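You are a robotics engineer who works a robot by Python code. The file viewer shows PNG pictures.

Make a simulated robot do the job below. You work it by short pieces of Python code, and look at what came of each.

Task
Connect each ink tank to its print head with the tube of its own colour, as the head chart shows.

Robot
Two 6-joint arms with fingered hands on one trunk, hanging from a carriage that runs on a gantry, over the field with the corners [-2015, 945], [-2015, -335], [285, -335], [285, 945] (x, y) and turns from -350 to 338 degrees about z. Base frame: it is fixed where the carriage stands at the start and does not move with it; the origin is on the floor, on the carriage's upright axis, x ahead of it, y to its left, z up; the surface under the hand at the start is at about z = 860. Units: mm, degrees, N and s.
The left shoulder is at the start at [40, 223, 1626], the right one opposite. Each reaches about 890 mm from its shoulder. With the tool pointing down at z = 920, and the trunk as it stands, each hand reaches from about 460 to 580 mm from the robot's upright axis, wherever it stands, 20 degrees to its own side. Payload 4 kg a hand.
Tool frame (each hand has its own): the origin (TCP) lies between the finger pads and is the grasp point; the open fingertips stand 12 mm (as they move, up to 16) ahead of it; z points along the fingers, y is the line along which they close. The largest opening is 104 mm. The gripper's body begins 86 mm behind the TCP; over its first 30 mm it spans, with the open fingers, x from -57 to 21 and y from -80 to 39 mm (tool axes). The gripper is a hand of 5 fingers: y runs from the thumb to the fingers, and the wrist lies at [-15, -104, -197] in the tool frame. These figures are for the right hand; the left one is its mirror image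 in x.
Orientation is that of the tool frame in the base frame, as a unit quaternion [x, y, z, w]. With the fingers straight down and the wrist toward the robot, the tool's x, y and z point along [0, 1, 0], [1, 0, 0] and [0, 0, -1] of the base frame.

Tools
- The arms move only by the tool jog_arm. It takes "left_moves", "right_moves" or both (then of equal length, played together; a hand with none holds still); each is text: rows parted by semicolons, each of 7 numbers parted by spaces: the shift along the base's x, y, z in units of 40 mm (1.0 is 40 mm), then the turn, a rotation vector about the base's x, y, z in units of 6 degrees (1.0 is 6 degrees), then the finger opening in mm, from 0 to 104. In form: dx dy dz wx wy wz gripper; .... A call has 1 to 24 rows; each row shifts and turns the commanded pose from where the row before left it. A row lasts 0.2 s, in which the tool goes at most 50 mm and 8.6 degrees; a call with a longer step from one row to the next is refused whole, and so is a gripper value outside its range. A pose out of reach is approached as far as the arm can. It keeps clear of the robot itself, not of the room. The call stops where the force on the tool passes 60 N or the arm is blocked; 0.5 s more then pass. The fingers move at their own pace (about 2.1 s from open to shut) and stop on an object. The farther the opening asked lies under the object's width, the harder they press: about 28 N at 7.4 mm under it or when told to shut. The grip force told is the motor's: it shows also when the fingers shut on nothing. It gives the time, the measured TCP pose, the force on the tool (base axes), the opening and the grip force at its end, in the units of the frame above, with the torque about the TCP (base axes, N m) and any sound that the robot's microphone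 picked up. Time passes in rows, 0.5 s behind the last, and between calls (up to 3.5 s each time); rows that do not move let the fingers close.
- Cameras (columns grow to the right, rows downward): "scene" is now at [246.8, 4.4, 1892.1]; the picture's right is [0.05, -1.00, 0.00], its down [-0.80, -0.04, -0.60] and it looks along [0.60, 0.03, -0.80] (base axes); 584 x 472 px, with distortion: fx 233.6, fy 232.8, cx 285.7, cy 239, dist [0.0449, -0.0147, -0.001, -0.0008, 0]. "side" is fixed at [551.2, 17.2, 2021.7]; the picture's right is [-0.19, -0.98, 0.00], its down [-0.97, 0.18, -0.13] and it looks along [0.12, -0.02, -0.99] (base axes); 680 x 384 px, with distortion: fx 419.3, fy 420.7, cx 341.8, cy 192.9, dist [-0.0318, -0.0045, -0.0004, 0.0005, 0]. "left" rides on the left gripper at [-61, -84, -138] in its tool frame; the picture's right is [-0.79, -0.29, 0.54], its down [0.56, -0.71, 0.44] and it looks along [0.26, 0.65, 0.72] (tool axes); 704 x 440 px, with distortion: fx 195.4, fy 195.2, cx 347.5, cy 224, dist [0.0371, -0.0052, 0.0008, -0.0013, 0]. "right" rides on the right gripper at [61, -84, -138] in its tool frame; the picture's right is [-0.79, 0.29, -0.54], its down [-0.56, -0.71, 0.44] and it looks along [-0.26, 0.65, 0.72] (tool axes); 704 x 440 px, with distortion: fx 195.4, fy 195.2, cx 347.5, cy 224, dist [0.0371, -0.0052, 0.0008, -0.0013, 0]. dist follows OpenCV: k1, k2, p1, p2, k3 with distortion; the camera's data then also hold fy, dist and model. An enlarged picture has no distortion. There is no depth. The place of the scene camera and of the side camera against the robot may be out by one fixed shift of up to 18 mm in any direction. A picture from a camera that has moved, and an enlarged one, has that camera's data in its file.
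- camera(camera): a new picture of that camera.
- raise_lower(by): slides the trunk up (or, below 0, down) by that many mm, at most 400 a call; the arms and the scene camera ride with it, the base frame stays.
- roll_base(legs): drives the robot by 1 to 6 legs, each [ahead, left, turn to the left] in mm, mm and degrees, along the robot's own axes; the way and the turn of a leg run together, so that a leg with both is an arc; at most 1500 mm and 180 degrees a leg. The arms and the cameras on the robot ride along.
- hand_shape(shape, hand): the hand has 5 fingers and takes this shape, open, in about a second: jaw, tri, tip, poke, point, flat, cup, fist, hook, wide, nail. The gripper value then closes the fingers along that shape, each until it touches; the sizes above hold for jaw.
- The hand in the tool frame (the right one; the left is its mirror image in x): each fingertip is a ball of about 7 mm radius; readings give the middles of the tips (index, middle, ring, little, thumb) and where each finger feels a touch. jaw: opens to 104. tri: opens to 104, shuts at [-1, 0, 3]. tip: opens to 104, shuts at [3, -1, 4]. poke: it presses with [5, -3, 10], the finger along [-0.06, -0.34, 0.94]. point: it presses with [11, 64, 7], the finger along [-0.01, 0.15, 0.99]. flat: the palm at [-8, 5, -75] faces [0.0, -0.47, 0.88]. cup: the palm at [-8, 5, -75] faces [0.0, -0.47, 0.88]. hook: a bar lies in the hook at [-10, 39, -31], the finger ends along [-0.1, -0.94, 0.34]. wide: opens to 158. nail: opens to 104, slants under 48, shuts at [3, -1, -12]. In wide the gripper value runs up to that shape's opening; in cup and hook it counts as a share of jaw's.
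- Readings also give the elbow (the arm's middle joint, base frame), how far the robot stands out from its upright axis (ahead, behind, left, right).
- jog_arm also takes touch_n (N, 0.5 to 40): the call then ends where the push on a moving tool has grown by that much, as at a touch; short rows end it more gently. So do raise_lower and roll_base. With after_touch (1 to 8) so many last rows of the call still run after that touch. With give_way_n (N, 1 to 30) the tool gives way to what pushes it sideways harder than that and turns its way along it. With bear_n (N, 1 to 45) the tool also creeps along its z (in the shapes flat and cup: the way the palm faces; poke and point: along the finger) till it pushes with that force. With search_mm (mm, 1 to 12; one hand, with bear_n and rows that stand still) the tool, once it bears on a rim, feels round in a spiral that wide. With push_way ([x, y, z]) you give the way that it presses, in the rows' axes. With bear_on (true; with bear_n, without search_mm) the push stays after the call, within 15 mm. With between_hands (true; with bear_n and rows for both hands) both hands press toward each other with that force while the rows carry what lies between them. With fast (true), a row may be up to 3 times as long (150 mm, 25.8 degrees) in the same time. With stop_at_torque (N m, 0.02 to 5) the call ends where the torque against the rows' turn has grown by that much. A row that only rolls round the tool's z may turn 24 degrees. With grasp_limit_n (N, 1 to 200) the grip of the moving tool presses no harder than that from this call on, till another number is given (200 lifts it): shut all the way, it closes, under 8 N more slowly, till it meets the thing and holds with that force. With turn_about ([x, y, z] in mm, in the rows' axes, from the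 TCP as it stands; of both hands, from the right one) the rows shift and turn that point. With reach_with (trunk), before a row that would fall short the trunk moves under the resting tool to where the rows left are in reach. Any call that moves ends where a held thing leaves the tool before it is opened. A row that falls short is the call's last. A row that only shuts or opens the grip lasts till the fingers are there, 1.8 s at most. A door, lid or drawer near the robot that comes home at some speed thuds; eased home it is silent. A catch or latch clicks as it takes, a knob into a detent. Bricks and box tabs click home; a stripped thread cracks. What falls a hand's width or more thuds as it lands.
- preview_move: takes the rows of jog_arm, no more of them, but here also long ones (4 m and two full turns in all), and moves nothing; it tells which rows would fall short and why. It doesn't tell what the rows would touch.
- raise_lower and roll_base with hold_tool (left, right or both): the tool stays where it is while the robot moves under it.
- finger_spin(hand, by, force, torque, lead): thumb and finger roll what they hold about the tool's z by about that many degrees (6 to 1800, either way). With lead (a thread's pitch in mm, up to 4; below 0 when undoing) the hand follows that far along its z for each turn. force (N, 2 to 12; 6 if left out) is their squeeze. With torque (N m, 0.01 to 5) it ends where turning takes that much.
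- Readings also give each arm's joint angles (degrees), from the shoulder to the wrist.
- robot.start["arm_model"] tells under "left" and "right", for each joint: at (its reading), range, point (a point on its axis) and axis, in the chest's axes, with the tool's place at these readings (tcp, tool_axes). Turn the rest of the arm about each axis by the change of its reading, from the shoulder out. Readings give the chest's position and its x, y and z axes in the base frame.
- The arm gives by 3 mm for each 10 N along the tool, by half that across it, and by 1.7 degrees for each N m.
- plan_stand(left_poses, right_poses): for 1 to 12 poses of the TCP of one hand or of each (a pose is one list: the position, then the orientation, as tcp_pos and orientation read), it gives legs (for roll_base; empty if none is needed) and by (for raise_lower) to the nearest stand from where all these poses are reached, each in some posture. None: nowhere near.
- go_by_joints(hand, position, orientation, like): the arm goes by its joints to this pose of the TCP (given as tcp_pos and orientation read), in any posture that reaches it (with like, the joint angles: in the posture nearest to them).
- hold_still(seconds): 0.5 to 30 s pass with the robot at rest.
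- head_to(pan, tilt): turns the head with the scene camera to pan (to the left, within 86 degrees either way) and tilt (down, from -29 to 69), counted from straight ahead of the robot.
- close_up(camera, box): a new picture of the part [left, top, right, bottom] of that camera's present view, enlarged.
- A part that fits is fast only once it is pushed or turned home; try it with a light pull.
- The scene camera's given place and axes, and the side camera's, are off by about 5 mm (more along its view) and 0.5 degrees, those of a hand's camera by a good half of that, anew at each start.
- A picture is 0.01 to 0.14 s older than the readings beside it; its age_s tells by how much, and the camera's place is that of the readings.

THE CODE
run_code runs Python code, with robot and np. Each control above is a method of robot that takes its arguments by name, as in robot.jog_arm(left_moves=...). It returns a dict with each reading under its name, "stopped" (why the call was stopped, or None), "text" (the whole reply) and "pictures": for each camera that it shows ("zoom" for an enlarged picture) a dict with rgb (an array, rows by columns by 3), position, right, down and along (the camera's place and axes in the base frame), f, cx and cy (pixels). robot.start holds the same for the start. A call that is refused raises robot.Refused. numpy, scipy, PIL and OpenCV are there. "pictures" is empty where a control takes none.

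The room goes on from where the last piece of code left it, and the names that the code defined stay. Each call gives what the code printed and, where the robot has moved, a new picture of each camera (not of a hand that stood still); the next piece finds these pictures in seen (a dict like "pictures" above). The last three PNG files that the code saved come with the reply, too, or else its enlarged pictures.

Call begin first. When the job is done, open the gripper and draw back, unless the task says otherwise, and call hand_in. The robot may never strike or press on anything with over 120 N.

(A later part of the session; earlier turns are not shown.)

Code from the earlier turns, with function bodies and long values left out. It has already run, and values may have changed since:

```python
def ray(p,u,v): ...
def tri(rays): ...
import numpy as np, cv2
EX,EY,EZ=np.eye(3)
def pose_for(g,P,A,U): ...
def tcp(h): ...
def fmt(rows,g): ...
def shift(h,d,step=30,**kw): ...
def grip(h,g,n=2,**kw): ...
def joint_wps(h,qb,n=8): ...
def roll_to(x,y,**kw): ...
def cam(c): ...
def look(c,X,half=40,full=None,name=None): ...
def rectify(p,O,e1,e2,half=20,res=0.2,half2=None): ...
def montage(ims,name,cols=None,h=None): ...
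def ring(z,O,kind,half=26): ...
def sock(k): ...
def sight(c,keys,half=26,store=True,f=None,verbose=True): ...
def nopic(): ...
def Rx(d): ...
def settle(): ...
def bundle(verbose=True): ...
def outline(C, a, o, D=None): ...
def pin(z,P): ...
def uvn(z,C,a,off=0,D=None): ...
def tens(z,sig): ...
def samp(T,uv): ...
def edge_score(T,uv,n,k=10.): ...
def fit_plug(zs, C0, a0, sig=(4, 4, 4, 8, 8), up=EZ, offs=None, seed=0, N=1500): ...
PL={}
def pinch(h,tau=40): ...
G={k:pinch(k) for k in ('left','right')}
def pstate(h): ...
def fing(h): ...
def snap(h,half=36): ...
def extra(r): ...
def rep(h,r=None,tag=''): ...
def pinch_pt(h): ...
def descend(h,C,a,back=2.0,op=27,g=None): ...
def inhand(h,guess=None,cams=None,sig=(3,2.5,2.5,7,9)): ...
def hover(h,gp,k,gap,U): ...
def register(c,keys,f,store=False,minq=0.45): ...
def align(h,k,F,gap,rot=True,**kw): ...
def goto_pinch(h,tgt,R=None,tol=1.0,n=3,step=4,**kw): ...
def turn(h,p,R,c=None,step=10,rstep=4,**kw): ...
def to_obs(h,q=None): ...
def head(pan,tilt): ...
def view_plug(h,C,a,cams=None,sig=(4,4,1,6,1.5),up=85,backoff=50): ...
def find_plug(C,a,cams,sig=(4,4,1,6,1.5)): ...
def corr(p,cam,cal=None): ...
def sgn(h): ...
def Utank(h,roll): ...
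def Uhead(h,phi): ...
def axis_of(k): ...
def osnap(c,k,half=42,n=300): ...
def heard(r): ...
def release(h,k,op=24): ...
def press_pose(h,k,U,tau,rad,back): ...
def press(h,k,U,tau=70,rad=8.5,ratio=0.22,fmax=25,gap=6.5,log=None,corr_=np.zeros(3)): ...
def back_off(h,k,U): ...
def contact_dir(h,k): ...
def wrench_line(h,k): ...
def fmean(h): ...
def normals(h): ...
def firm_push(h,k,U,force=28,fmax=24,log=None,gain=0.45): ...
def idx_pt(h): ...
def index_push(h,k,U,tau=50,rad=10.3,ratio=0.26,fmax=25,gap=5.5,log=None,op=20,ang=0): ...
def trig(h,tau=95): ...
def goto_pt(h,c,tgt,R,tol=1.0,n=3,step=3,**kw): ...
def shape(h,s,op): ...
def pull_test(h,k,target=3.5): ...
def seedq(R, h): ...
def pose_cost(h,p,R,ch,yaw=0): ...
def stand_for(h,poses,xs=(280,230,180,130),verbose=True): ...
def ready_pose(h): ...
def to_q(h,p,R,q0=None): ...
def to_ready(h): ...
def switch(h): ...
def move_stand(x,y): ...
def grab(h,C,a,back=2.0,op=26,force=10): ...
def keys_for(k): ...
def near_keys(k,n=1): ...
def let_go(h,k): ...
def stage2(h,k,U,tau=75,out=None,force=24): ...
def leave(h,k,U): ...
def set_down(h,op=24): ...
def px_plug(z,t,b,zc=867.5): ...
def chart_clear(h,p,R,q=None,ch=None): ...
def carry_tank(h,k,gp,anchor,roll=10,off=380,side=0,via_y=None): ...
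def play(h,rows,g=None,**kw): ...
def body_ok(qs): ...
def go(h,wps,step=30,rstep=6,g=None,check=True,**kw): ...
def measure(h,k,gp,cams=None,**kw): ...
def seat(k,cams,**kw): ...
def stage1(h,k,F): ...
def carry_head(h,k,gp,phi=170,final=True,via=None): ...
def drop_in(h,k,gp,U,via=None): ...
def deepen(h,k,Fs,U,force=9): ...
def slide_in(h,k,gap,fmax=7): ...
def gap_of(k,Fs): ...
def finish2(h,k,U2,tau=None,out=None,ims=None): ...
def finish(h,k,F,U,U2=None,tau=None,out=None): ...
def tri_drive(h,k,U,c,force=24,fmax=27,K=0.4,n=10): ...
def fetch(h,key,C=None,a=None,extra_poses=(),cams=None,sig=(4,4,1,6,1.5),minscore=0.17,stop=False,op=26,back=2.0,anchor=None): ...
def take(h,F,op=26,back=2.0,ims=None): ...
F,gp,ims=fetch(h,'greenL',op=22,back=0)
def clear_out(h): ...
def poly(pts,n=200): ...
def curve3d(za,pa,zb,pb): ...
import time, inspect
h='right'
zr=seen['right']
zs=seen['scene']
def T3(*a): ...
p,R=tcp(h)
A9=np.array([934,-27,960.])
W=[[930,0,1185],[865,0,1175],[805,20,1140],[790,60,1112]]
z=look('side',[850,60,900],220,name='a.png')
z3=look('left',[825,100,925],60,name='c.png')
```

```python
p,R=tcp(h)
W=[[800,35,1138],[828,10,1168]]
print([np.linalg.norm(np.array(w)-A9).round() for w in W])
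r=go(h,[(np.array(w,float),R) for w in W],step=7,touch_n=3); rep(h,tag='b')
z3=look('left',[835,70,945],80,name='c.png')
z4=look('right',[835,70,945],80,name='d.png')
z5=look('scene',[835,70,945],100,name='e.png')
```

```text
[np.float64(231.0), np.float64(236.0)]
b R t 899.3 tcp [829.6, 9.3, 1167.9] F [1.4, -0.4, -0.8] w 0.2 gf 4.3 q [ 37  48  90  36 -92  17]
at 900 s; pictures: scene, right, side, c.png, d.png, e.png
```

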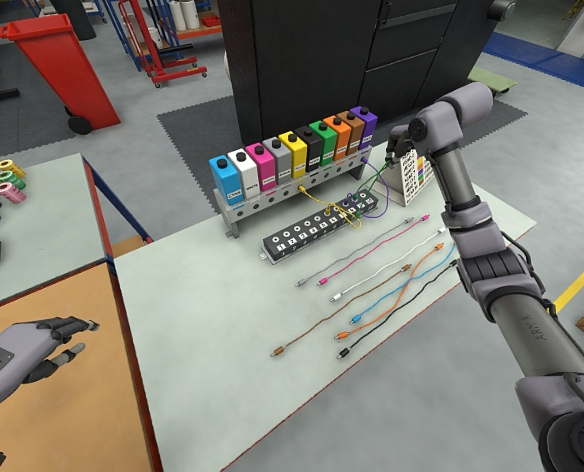

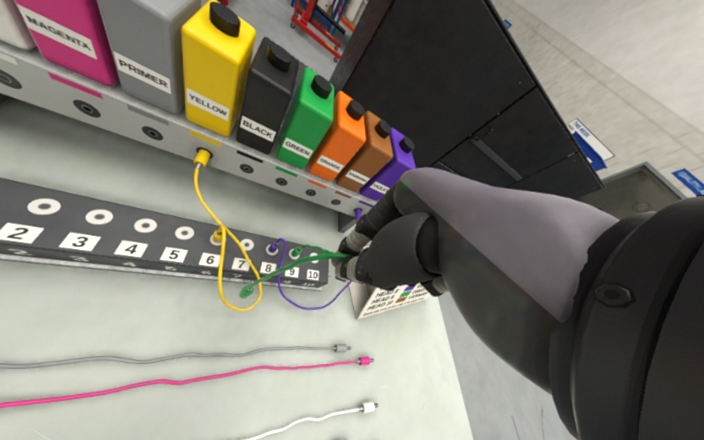

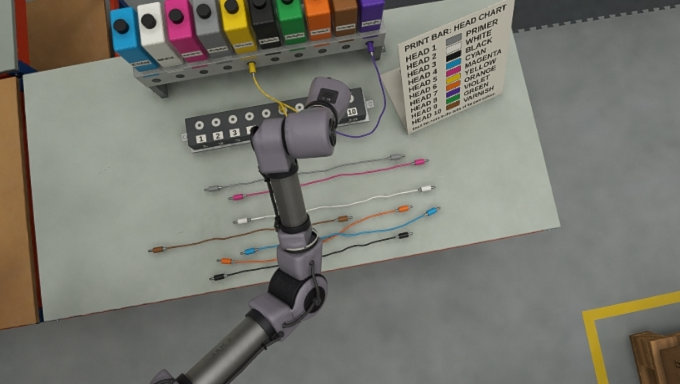

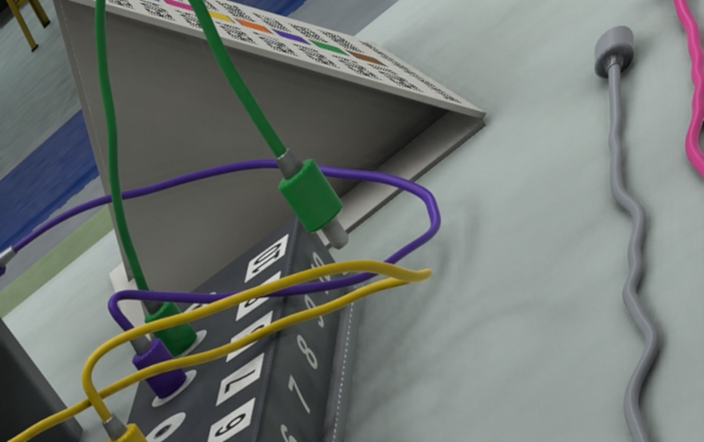

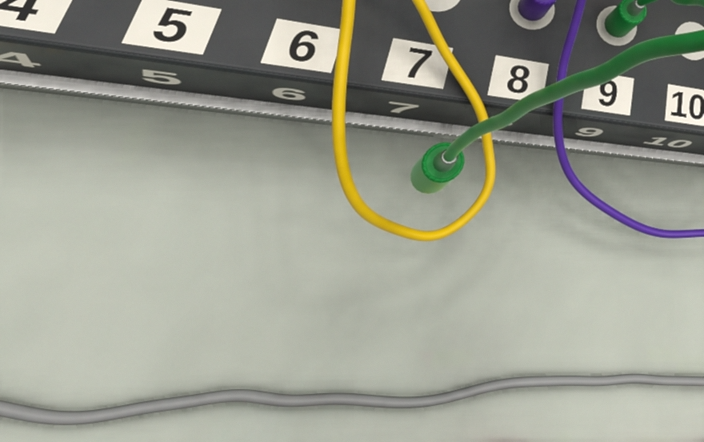

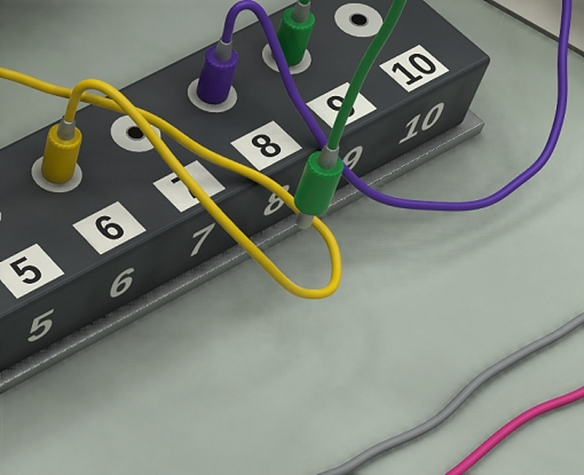

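```python
p,R=tcp(h)
W=[[808,-5,1157],[785,-10,1141],[768,10,1120],[770,60,1105],[785,92,1098]]
print([np.linalg.norm(np.array(w)-A9).round() for w in W])
r=go(h,[(np.array(w,float),R) for w in W],step=7,touch_n=3); rep(h,tag='b')
z3=look('left',[810,110,900],80,name='c.png')
z4=look('right',[810,110,900],80,name='d.png')
z5=look('scene',[810,110,900],100,name='e.png')
```

```text
[np.float64(235.0), np.float64(235.0), np.float64(234.0), np.float64(236.0), np.float64(235.0)]
b R t 908.4 tcp [783.9, 91.9, 1097.9] F [-0.4, -0.1, -0.1] w 0.2 gf 4.5 q [ 14  52 112  35 -87  36]
at 910 s; pictures: scene, right, side, c.png, d.png, e.png
```

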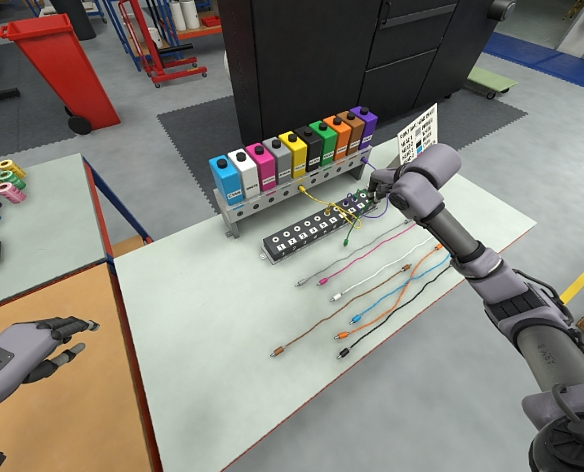

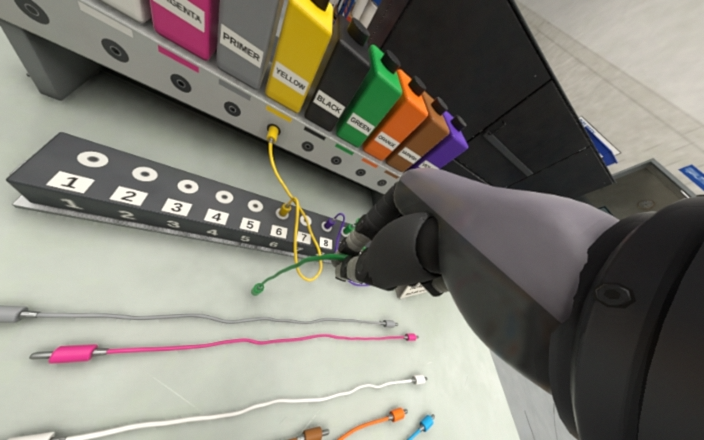

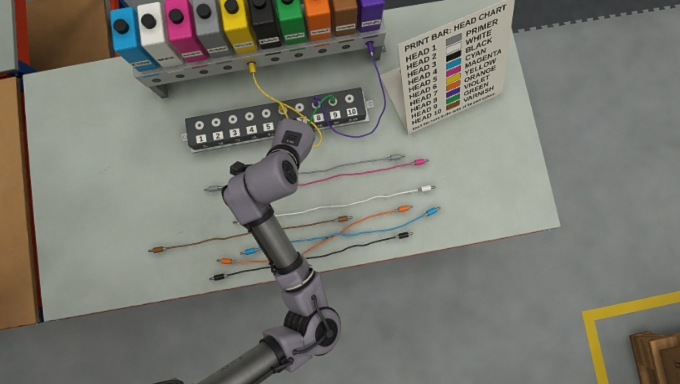

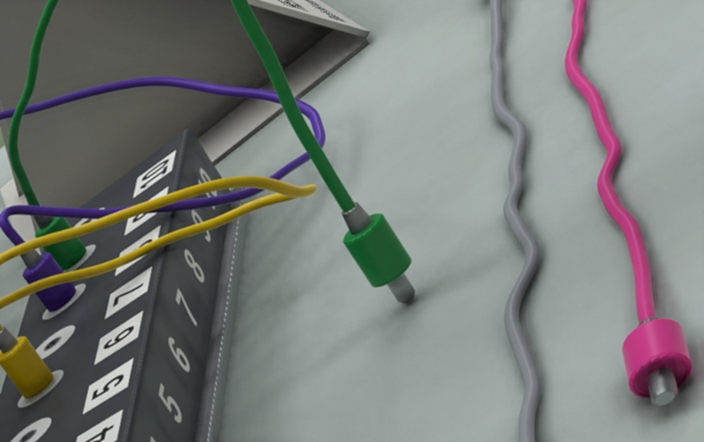

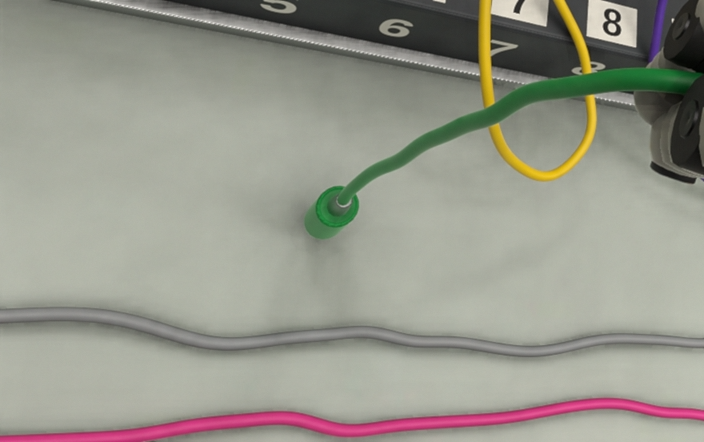

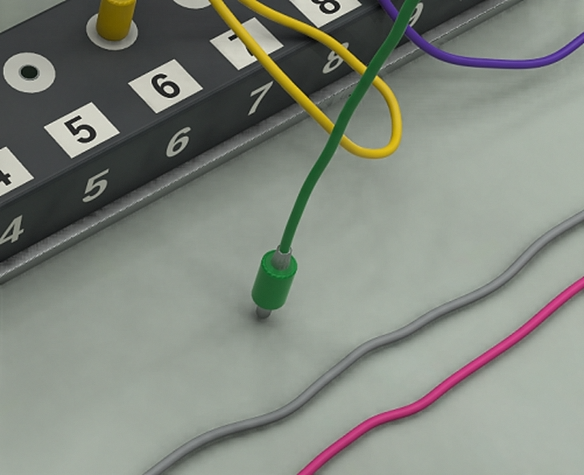

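```python
p,R=tcp(h)
W=[[786,70,1075],[788,35,1030],[790,-5,980],[790,-45,925]]
r=go(h,[(np.array(w,float),R) for w in W],step=8,touch_n=3); rep(h,tag='b')
z3=look('left',[810,90,890],100,name='c.png')
z4=look('right',[810,90,880],100,name='d.png')
z5=look('scene',[810,60,890],130,name='e.png')
```

```text
b R t 919.2 tcp [788.4, -43.1, 923.1] F [-0.5, -1.0, -1.4] w 0.2 gf 3.8 q [ 13  46  74  38 -56  12]
at 919 s; pictures: scene, right, side, c.png, d.png, e.png
```

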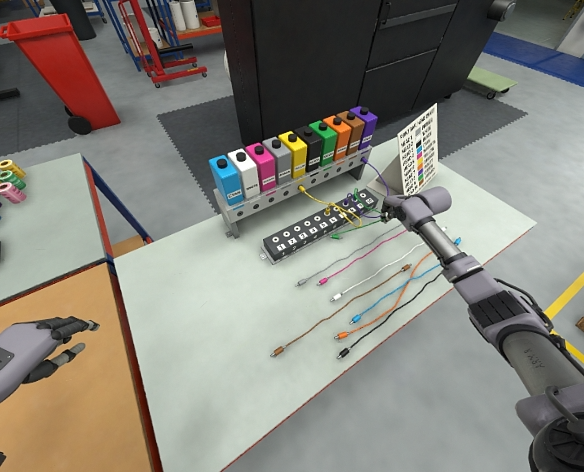

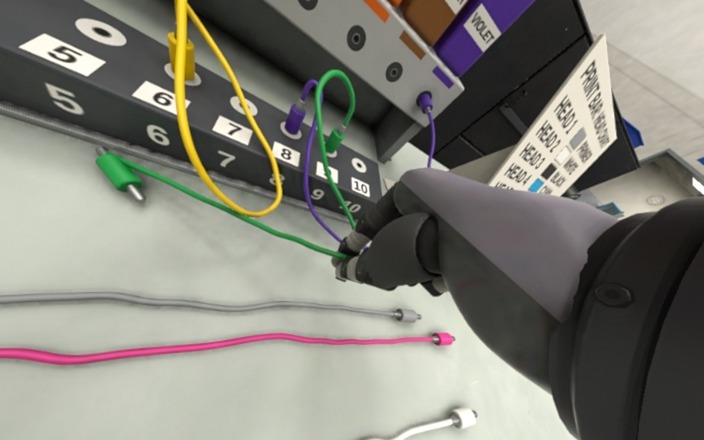

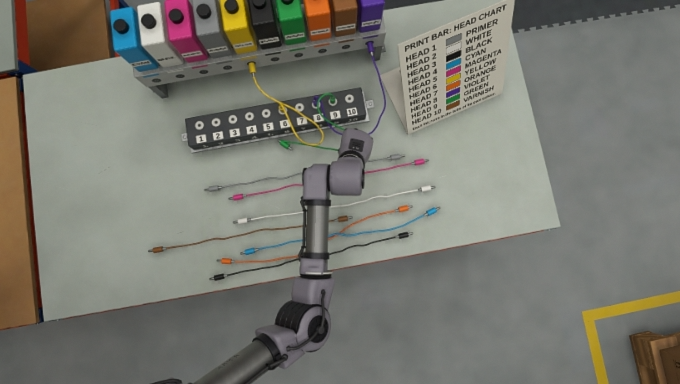

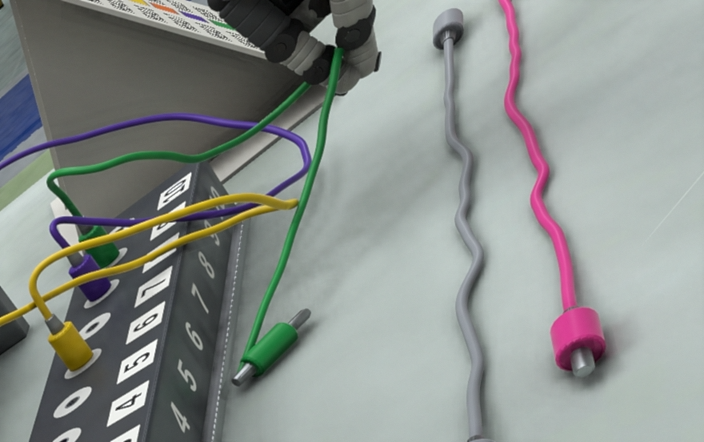

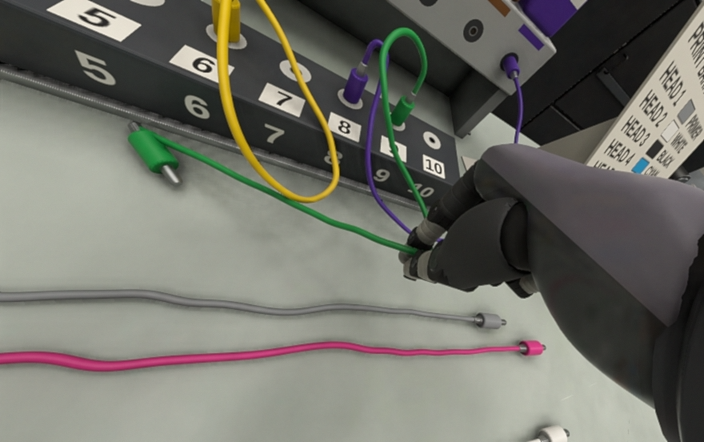

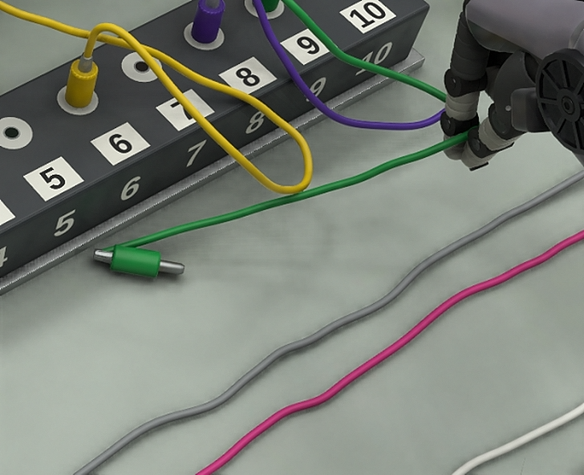

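```python
p,R=tcp(h)
W=[[788,-5,985],[785,40,1050],[782,70,1100],[780,88,1104]]
print([np.linalg.norm(np.array(w)-A9).round() for w in W])
r=go(h,[(np.array(w,float),R) for w in W],step=10,touch_n=3); rep(h,tag='b')
robot.hold_still(seconds=1.5)
z3=look('left',[810,130,900],80,name='c.png')
z4=look('right',[810,130,900],80,name='d.png')
z5=look('scene',[810,130,900],100,name='e.png')
```

```text
[np.float64(150.0), np.float64(187.0), np.float64(228.0), np.float64(240.0)]
b R t 928.8 tcp [780.0, 85.8, 1103.7] F [0.5, -0.4, -1.0] w 0.2 gf 3.6 q [ 13  55 113  38 -86  37]
at 931 s; pictures: scene, right, side, c.png, d.png, e.png
```

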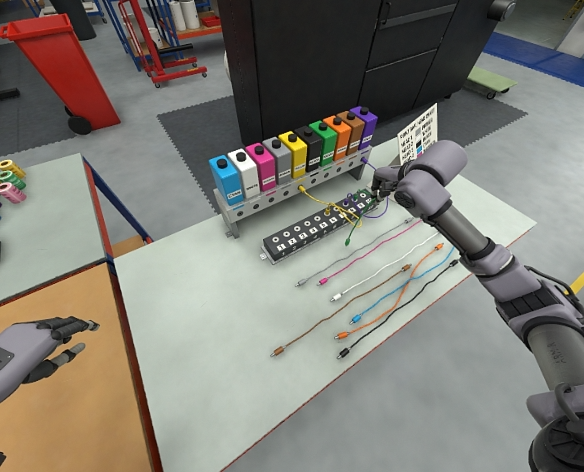

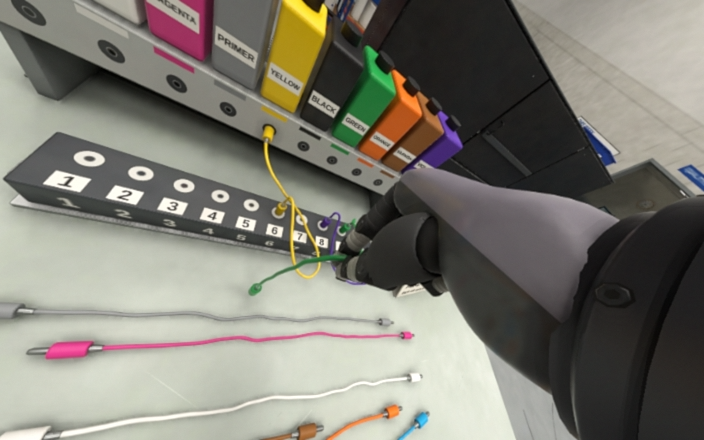

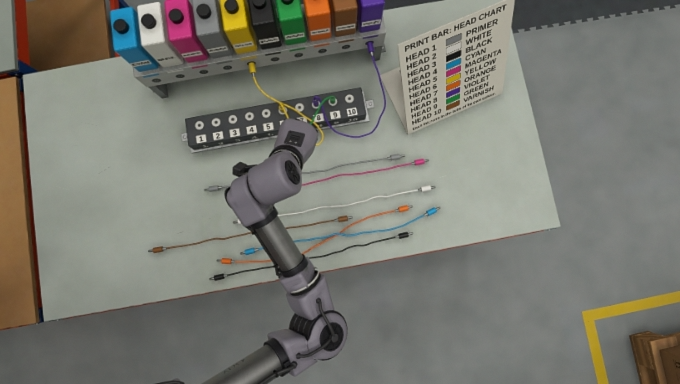

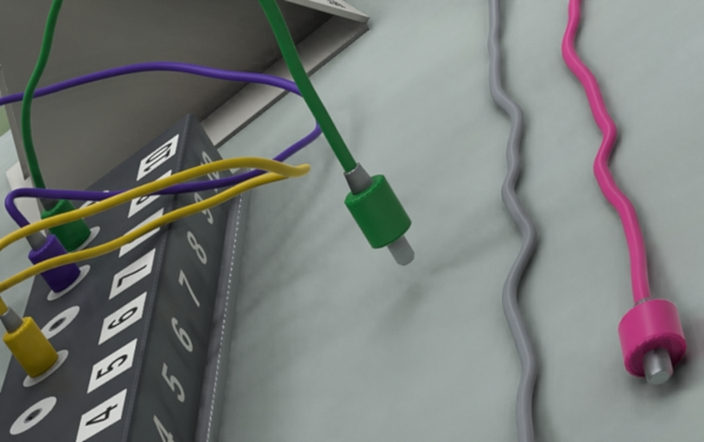

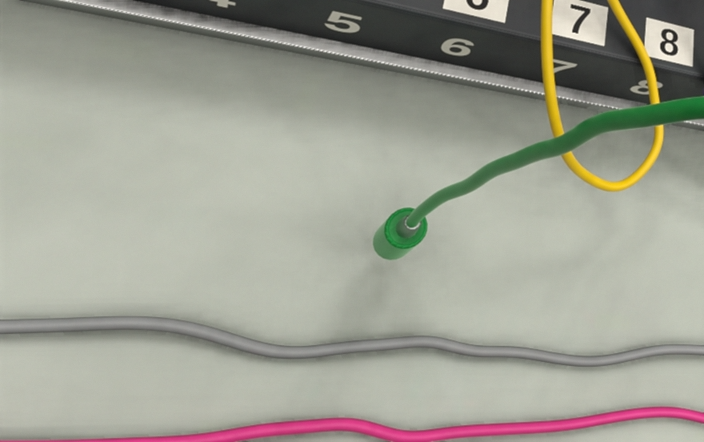

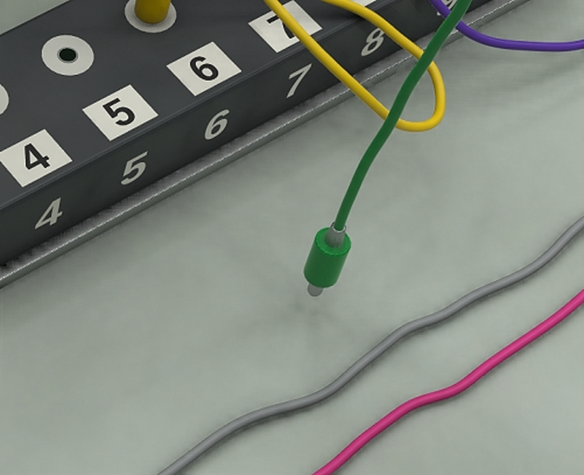

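```python
p,R=tcp(h)
W=[[785,105,1099],[785,107,1091]]
r=go(h,[(np.array(w,float),R) for w in W],step=5,touch_n=3); rep(h,tag='a')
Tt=np.array([805,159,862.])
W=[Tt+d for d in ([-20,-85,227],[-20,-130,213],[-20,-180,183])]
r=go(h,[(np.array(w,float),R) for w in W],step=8,touch_n=3); rep(h,tag='b')
z3=look('left',[810,130,900],80,name='c.png')
z5=look('scene',[810,130,900],100,name='e.png'); nopic()
```

```text
a R t 932.5 tcp [785.7, 106.6, 1092.0] F [0.4, 0.6, -0.1] w 0.2 gf 4.3 q [ 15  47 113  32 -90  34]  
b R t 938.3 tcp [784.3, -20.7, 1046.0] F [-0.6, -0.9, -0.5] w 0.2 gf 4.3 q [ 10  59  93  45 -68  25]
at 939 s; pictures: scene, right, side, c.png, e.png, n.png
```

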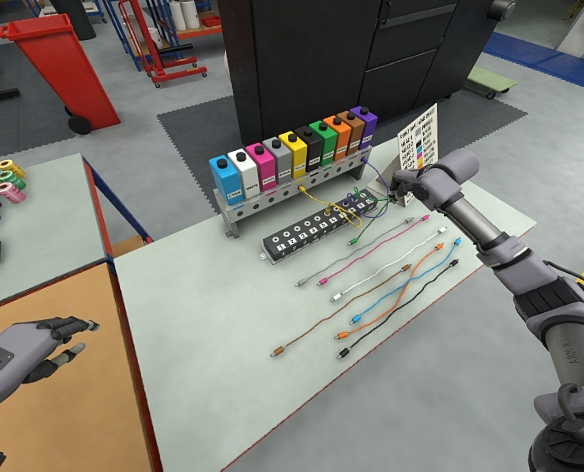

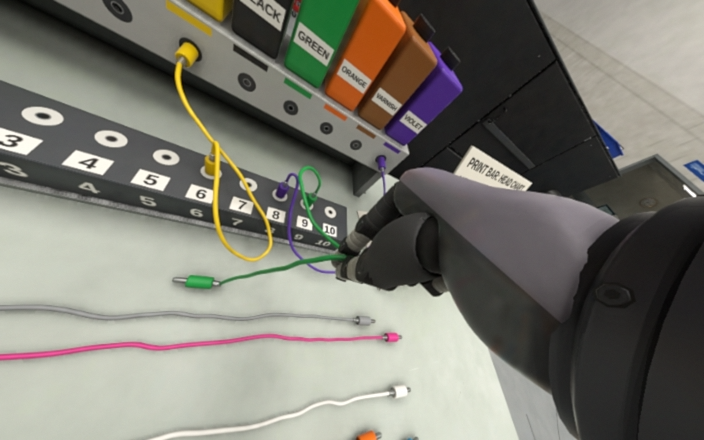

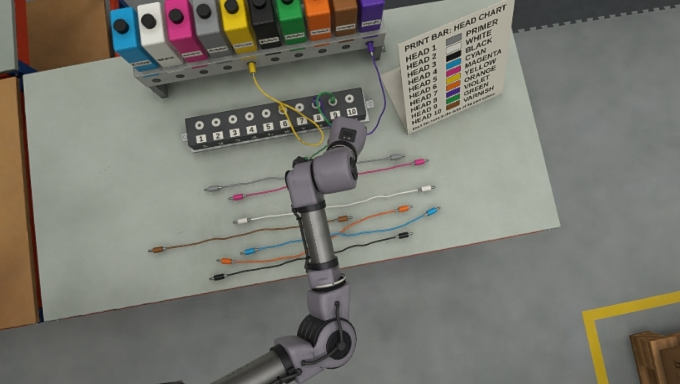

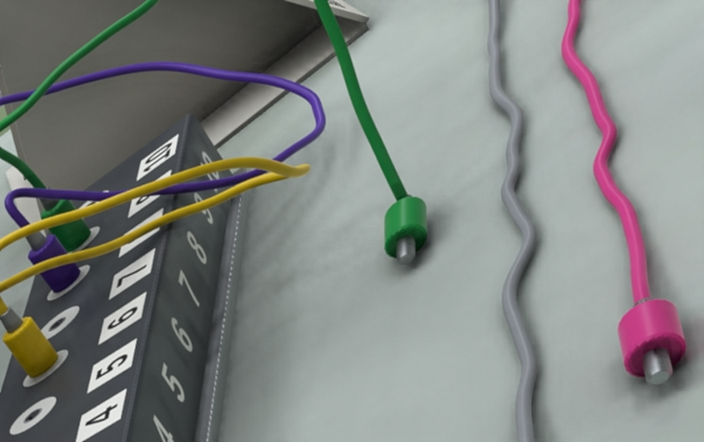

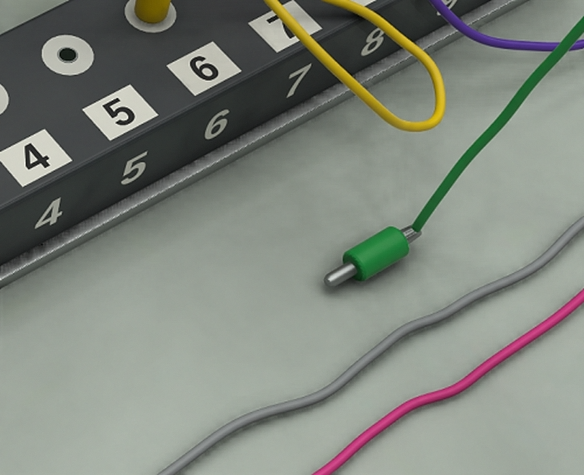

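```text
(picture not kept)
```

```python
p,R=tcp(h)
W=[[785,-58,1018],[785,-88,978],[785,-106,925]]
r=go(h,[(np.array(w,float),R) for w in W],step=8,touch_n=3); rep(h,tag='b')
grip(h,30,3); rep(h,tag='open'); fing(h)
z3=look('left',[810,0,900],130,name='c.png')
z4=look('right',[790,-100,920],60,name='d.png')
z5=look('scene',[810,0,900],150,name='e.png')
```

```text
b R t 945.4 tcp [785.9, -103.0, 923.8] F [0.8, 0.0, -0.9] w 0.2 gf 4.1 q [ 23  48  57  45 -53  -3]  
open R t 947.0 tcp [785.6, -103.2, 923.9] F [0.5, -0.4, -0.2] w 28.5 gf 0.2 q [ 23  48  57  44 -53  -3]  
  w 28.5 gf 0.2 idx [6.7, 20.7, 4.7] thumb [-0.6, -22.9, 3.1] touch None
at 947 s; pictures: scene, right, side, c.png, d.png, e.png
```

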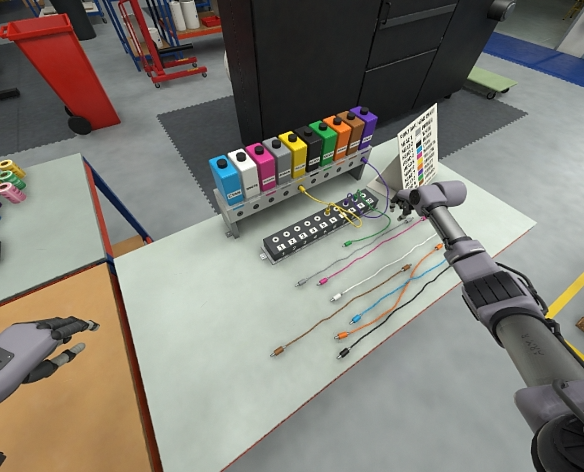

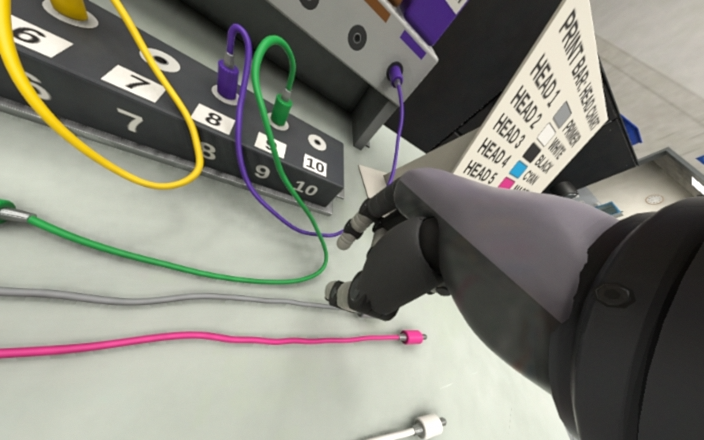

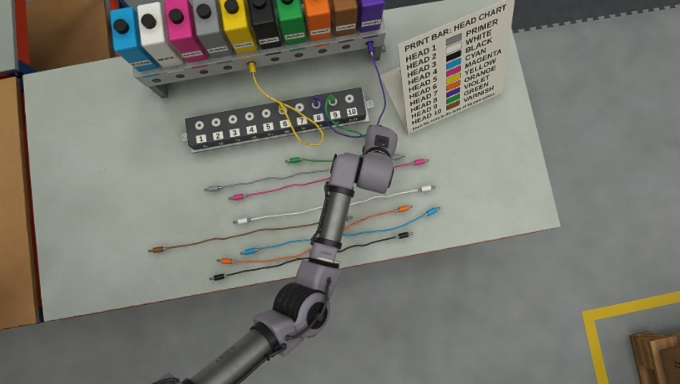

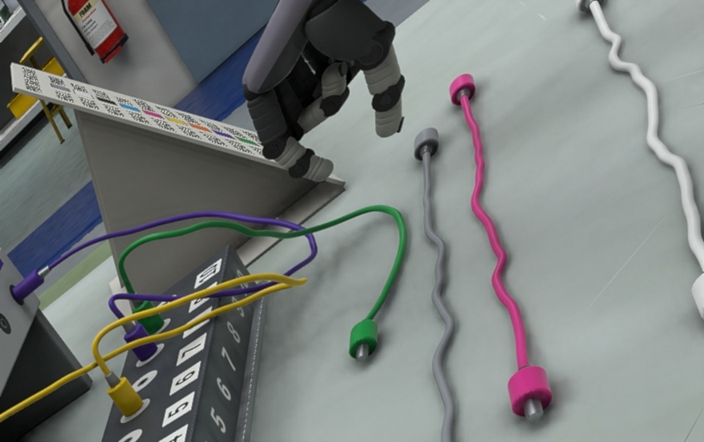

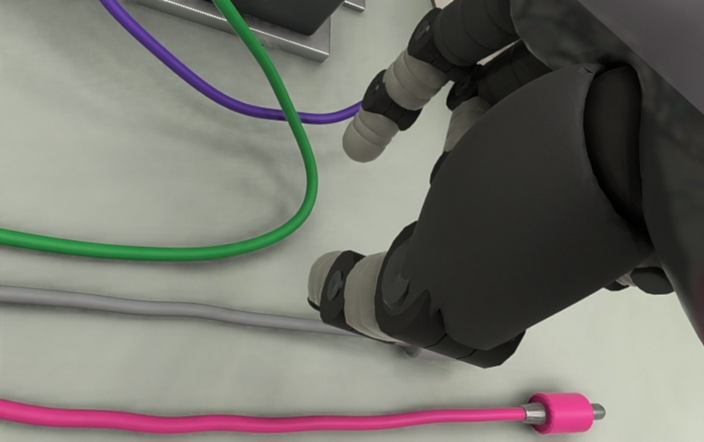

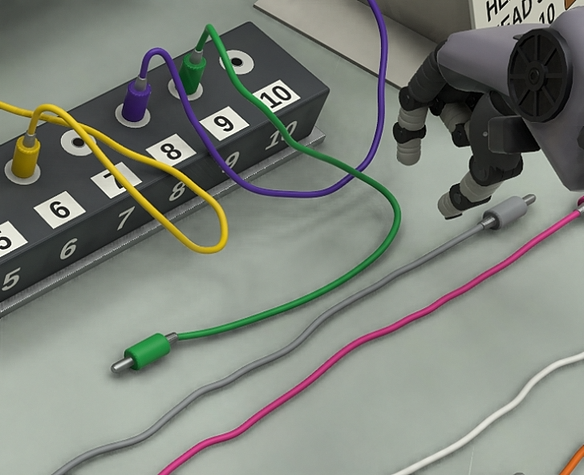

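```python
shift(h,[-10,20,120],step=15,touch_n=4); rep(h)
z=look('side',[803,135,868],70,name='a.png'); nopic()
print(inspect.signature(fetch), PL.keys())
```

```text
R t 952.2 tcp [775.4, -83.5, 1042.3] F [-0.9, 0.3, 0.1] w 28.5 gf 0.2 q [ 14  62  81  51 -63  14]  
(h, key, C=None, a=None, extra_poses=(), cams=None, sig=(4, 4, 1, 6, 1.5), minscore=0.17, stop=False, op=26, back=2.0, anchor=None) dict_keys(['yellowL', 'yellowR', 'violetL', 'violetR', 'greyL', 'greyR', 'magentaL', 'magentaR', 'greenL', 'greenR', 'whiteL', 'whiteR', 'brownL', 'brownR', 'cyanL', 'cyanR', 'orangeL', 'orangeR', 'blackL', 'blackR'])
at 952 s; pictures: scene, right, side, a.png, n.png
```

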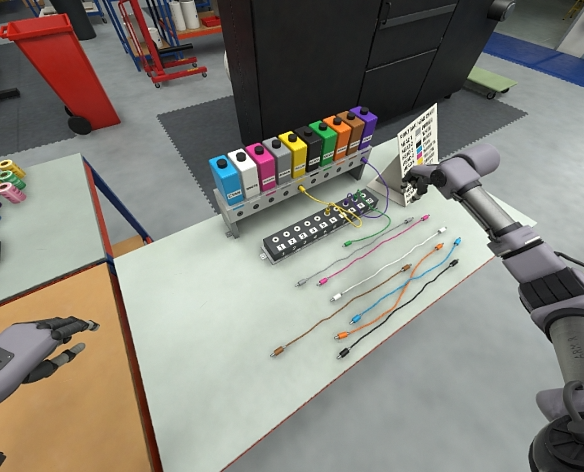

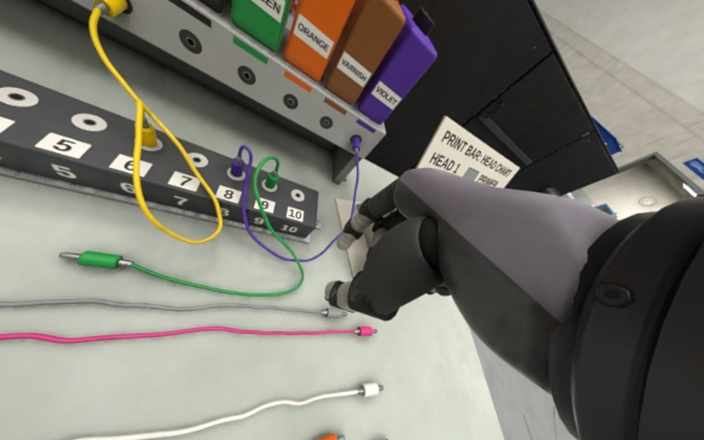

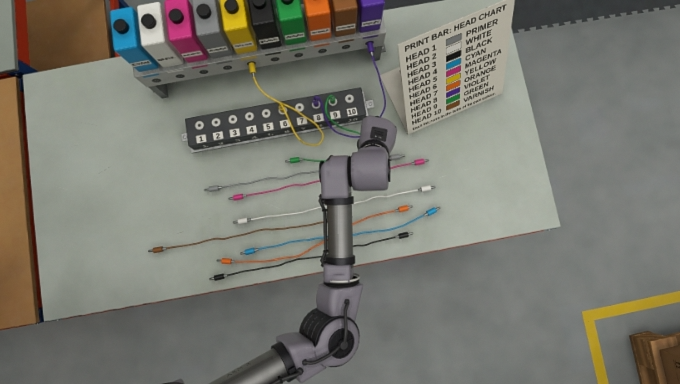

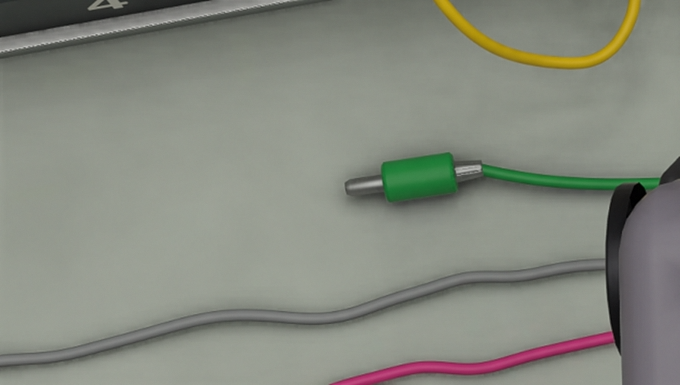

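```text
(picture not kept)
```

```python
C,a=px_plug(z,(345,188),(483,168)); print(C,a)
PL['greenL']=(C,a)
shift(h,[-20,60,60],step=20)
to_ready(h)
F,gp,ims=fetch(h,'greenL',C=C,a=a,op=26,back=2)
print(gp)
```

```text
[803.02 105.7  867.5 ] [0.03 1.   0.  ]
[[ 10.  65.  85.  53. -62.  19.]
 [  6.  69.  90.  54. -61.  24.]
 [  1.  74.  94.  57. -59.  29.]
 [-10.  85.  98.  61. -50.  39.]
 [ -7.  83. 102.  60. -54.  40.]]
Traceback (most recent call last):
  File "code110", line 3, in <module>
    shift(h,[-20,60,60],step=20)
    ~~~~~^^^^^^^^^^^^^^^^^^^^^^^
RuntimeError: path not reachable e=23.3
at 952 s; pictures: none, as the robot has not moved
```

```python
shift(h,[25,100,30],step=20)
to_ready(h)
F,gp,ims=fetch(h,'greenL',C=C,a=a,op=26,back=2)
print(gp)
```

```text
obs R t 957.4 tcp [791.1, 366.4, 1085.3] F [0.5, 1.1, 0.3] w 28.5 gf 0.0 q [ 14  21 125  42 -90  49]  
stand 0.9 280 287 [[4, 4, 99, 29, -62, 26], [5, 15, 111, 36, -71, 36], [10, 19, 120, 38, -83, 45]]
rolled [279.2, 284.0, 1348.5] [283.0, 283.6, -0.6] None []
plug [803.28 107.57 867.65] dir 88.5 pitch 0.2 score [0.56, 0.57] off [ 1.85 -0.52]
down R t 967.1 tcp [803.2, 100.0, 869.9] F [-0.3, -0.5, 0.9] w 27.5 gf 0.0 q [  4   2  99  28 -62  25] touch row 11 
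  pinch-C [ 0.19 -0.48  1.97]
  w 27.5 gf 0.0 idx [7.1, 19.6, 4.0] thumb [-0.2, -21.3, 2.9] touch [None, [-5.1, -22.6, 11.1]] []
  w 2.9 gf 3.9 idx [5.9, 8.8, 4.6] thumb [-2.5, -12.8, 3.6] touch [[2.4, 4.1, 5.0], [-1.4, -8.6, 4.9]] []
inhand dC(a,lat,u) [ 0.45 -0.38 -6.68] yaw,pitch [10.83 -2.42] score [0.47, 0.46] off [ 1.52 -1.02]
(array([-0.22,  0.12,  8.92]), array([ 0.66, -0.37,  0.66]), array([ 0.66, -0.13, -0.74]))
at 973 s; pictures: scene, right, left, side, a.png
```

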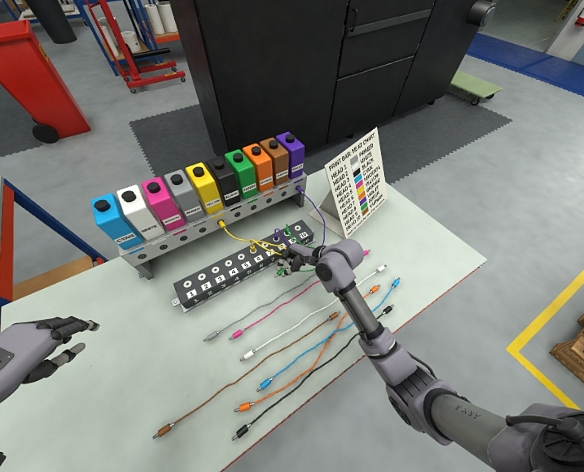

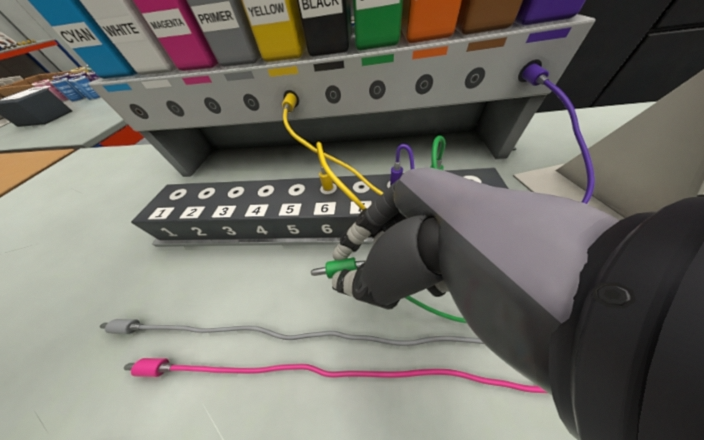

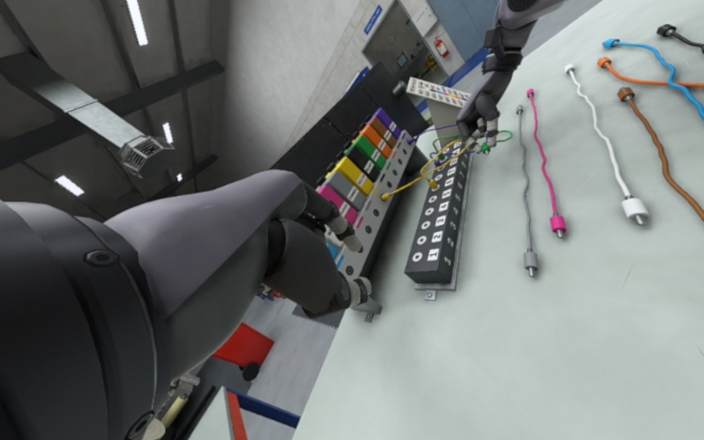

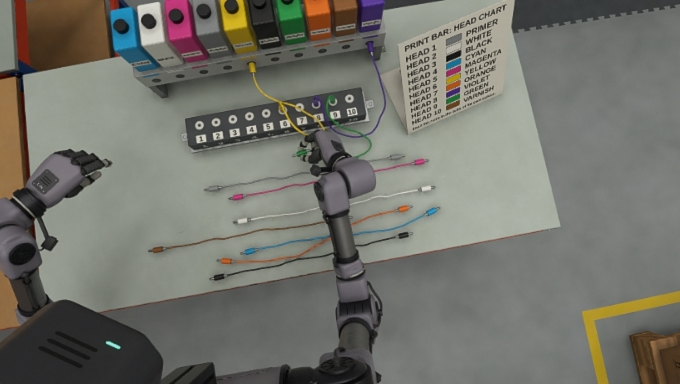

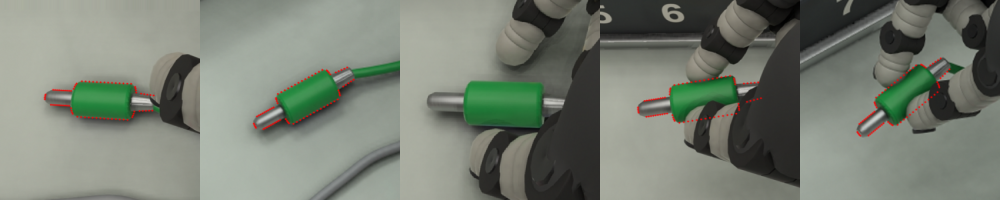

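```python
import dis
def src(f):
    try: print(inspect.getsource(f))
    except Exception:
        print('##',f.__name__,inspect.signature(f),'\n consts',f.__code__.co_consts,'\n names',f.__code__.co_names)
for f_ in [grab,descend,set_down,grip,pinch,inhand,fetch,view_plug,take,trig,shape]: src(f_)
print(G['right'], pinch_pt(h))
```

```text
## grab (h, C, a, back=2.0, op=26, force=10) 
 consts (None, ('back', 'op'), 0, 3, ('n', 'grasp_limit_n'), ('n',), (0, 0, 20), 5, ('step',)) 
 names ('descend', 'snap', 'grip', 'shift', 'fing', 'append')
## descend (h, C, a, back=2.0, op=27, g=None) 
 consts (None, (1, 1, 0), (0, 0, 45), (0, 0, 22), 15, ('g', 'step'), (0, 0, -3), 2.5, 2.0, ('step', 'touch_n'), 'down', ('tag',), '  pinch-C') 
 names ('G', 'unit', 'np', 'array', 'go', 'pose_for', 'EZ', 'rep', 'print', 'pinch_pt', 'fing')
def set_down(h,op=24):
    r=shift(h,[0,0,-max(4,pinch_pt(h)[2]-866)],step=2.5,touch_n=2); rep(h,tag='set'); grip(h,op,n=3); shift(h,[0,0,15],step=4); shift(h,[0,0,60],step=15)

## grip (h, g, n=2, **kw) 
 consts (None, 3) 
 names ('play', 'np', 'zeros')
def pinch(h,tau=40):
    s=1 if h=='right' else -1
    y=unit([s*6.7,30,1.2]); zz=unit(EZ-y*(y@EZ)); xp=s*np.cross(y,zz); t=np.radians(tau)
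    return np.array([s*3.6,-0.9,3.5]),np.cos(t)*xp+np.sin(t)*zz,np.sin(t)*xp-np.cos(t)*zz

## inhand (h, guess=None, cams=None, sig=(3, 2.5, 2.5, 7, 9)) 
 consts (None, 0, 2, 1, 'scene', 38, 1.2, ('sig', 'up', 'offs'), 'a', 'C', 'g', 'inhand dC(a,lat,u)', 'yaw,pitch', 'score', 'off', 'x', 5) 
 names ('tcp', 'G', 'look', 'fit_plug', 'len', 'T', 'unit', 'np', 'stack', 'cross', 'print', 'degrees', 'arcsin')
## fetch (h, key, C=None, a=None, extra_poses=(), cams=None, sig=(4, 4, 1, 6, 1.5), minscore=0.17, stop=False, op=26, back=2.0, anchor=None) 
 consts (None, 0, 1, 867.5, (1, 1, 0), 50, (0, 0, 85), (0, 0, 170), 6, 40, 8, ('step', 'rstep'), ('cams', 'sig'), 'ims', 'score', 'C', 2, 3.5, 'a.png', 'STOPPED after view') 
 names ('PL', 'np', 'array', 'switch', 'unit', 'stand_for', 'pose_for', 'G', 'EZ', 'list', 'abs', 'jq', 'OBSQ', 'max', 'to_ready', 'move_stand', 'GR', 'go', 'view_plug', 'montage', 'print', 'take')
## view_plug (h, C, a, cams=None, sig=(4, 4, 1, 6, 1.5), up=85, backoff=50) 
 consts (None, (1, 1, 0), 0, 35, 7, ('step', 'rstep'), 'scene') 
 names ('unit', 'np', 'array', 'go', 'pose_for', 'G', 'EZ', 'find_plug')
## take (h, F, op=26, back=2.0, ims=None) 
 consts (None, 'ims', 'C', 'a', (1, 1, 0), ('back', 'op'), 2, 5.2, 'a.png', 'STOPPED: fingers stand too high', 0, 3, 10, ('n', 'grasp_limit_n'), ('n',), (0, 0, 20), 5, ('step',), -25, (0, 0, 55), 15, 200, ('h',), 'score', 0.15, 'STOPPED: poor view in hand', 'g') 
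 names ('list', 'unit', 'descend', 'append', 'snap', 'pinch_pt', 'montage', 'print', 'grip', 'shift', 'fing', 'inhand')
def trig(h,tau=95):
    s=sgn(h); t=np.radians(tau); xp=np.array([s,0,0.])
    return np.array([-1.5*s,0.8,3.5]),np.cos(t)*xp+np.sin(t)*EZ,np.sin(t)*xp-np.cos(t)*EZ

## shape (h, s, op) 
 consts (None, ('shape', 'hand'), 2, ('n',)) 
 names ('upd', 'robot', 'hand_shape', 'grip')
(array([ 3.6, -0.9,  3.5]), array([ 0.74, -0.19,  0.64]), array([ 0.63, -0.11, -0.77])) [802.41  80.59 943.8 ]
at 973 s; pictures: none, as the robot has not moved
```

```python
go(h,[pose_for(gp,[802,112,930],EY,EZ),pose_for(gp,[802,122,880],EY,EZ)],step=8,rstep=3); fing(h)
r=shift(h,[0,0,-14],step=2.5,touch_n=2); rep(h,tag='set'); grip(h,26,n=3); shift(h,[0,0,15],step=4); shift(h,[0,15,130],step=15)
shape(h,'nail',40); fing(h)
for g_ in (30,25,20,15,10,5):
    grip(h,g_,3); fing(h)
grip(h,25,3)
zz=look('right',pinch_pt(h),50,name='d.png')
z=look('side',[803,125,868],70,name='a.png')
```

```text
w 2.9 gf 4.4 idx [5.9, 8.8, 4.6] thumb [-2.5, -12.8, 3.6] touch [[2.5, 5.1, 4.5], [-0.8, -8.1, 5.1]] []
set R t 977.0 tcp [801.1, 116.8, 872.5] F [0.2, 0.0, -0.4] w 2.9 gf 4.7 q [  1  -3 101  19 -59  34]  
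  w 40.5 gf 0.1 idx [7.5, 26.3, -11.8] thumb [0.4, -27.8, -13.0] touch None 
  w 30.4 gf 0.0 idx [7.6, 21.1, -12.0] thumb [1.1, -22.2, -13.3] touch None 
  w 25.1 gf 0.1 idx [7.9, 19.5, -12.3] thumb [-0.1, -19.5, -12.1] touch None 
  w 19.4 gf 0.1 idx [7.2, 16.6, -12.2] thumb [0.8, -18.9, -12.8] touch None 
  w 14.1 gf 0.0 idx [6.8, 12.7, -11.4] thumb [1.1, -14.7, -14.0] touch None 
  w 10.2 gf 0.0 idx [7.5, 11.1, -12.7] thumb [-0.3, -12.8, -13.3] touch None 
  w 4.0 gf 0.1 idx [6.8, 8.5, -11.5] thumb [0.4, -9.8, -13.3] touch None
at 993 s; pictures: scene, right, side, d.png, a.png
```

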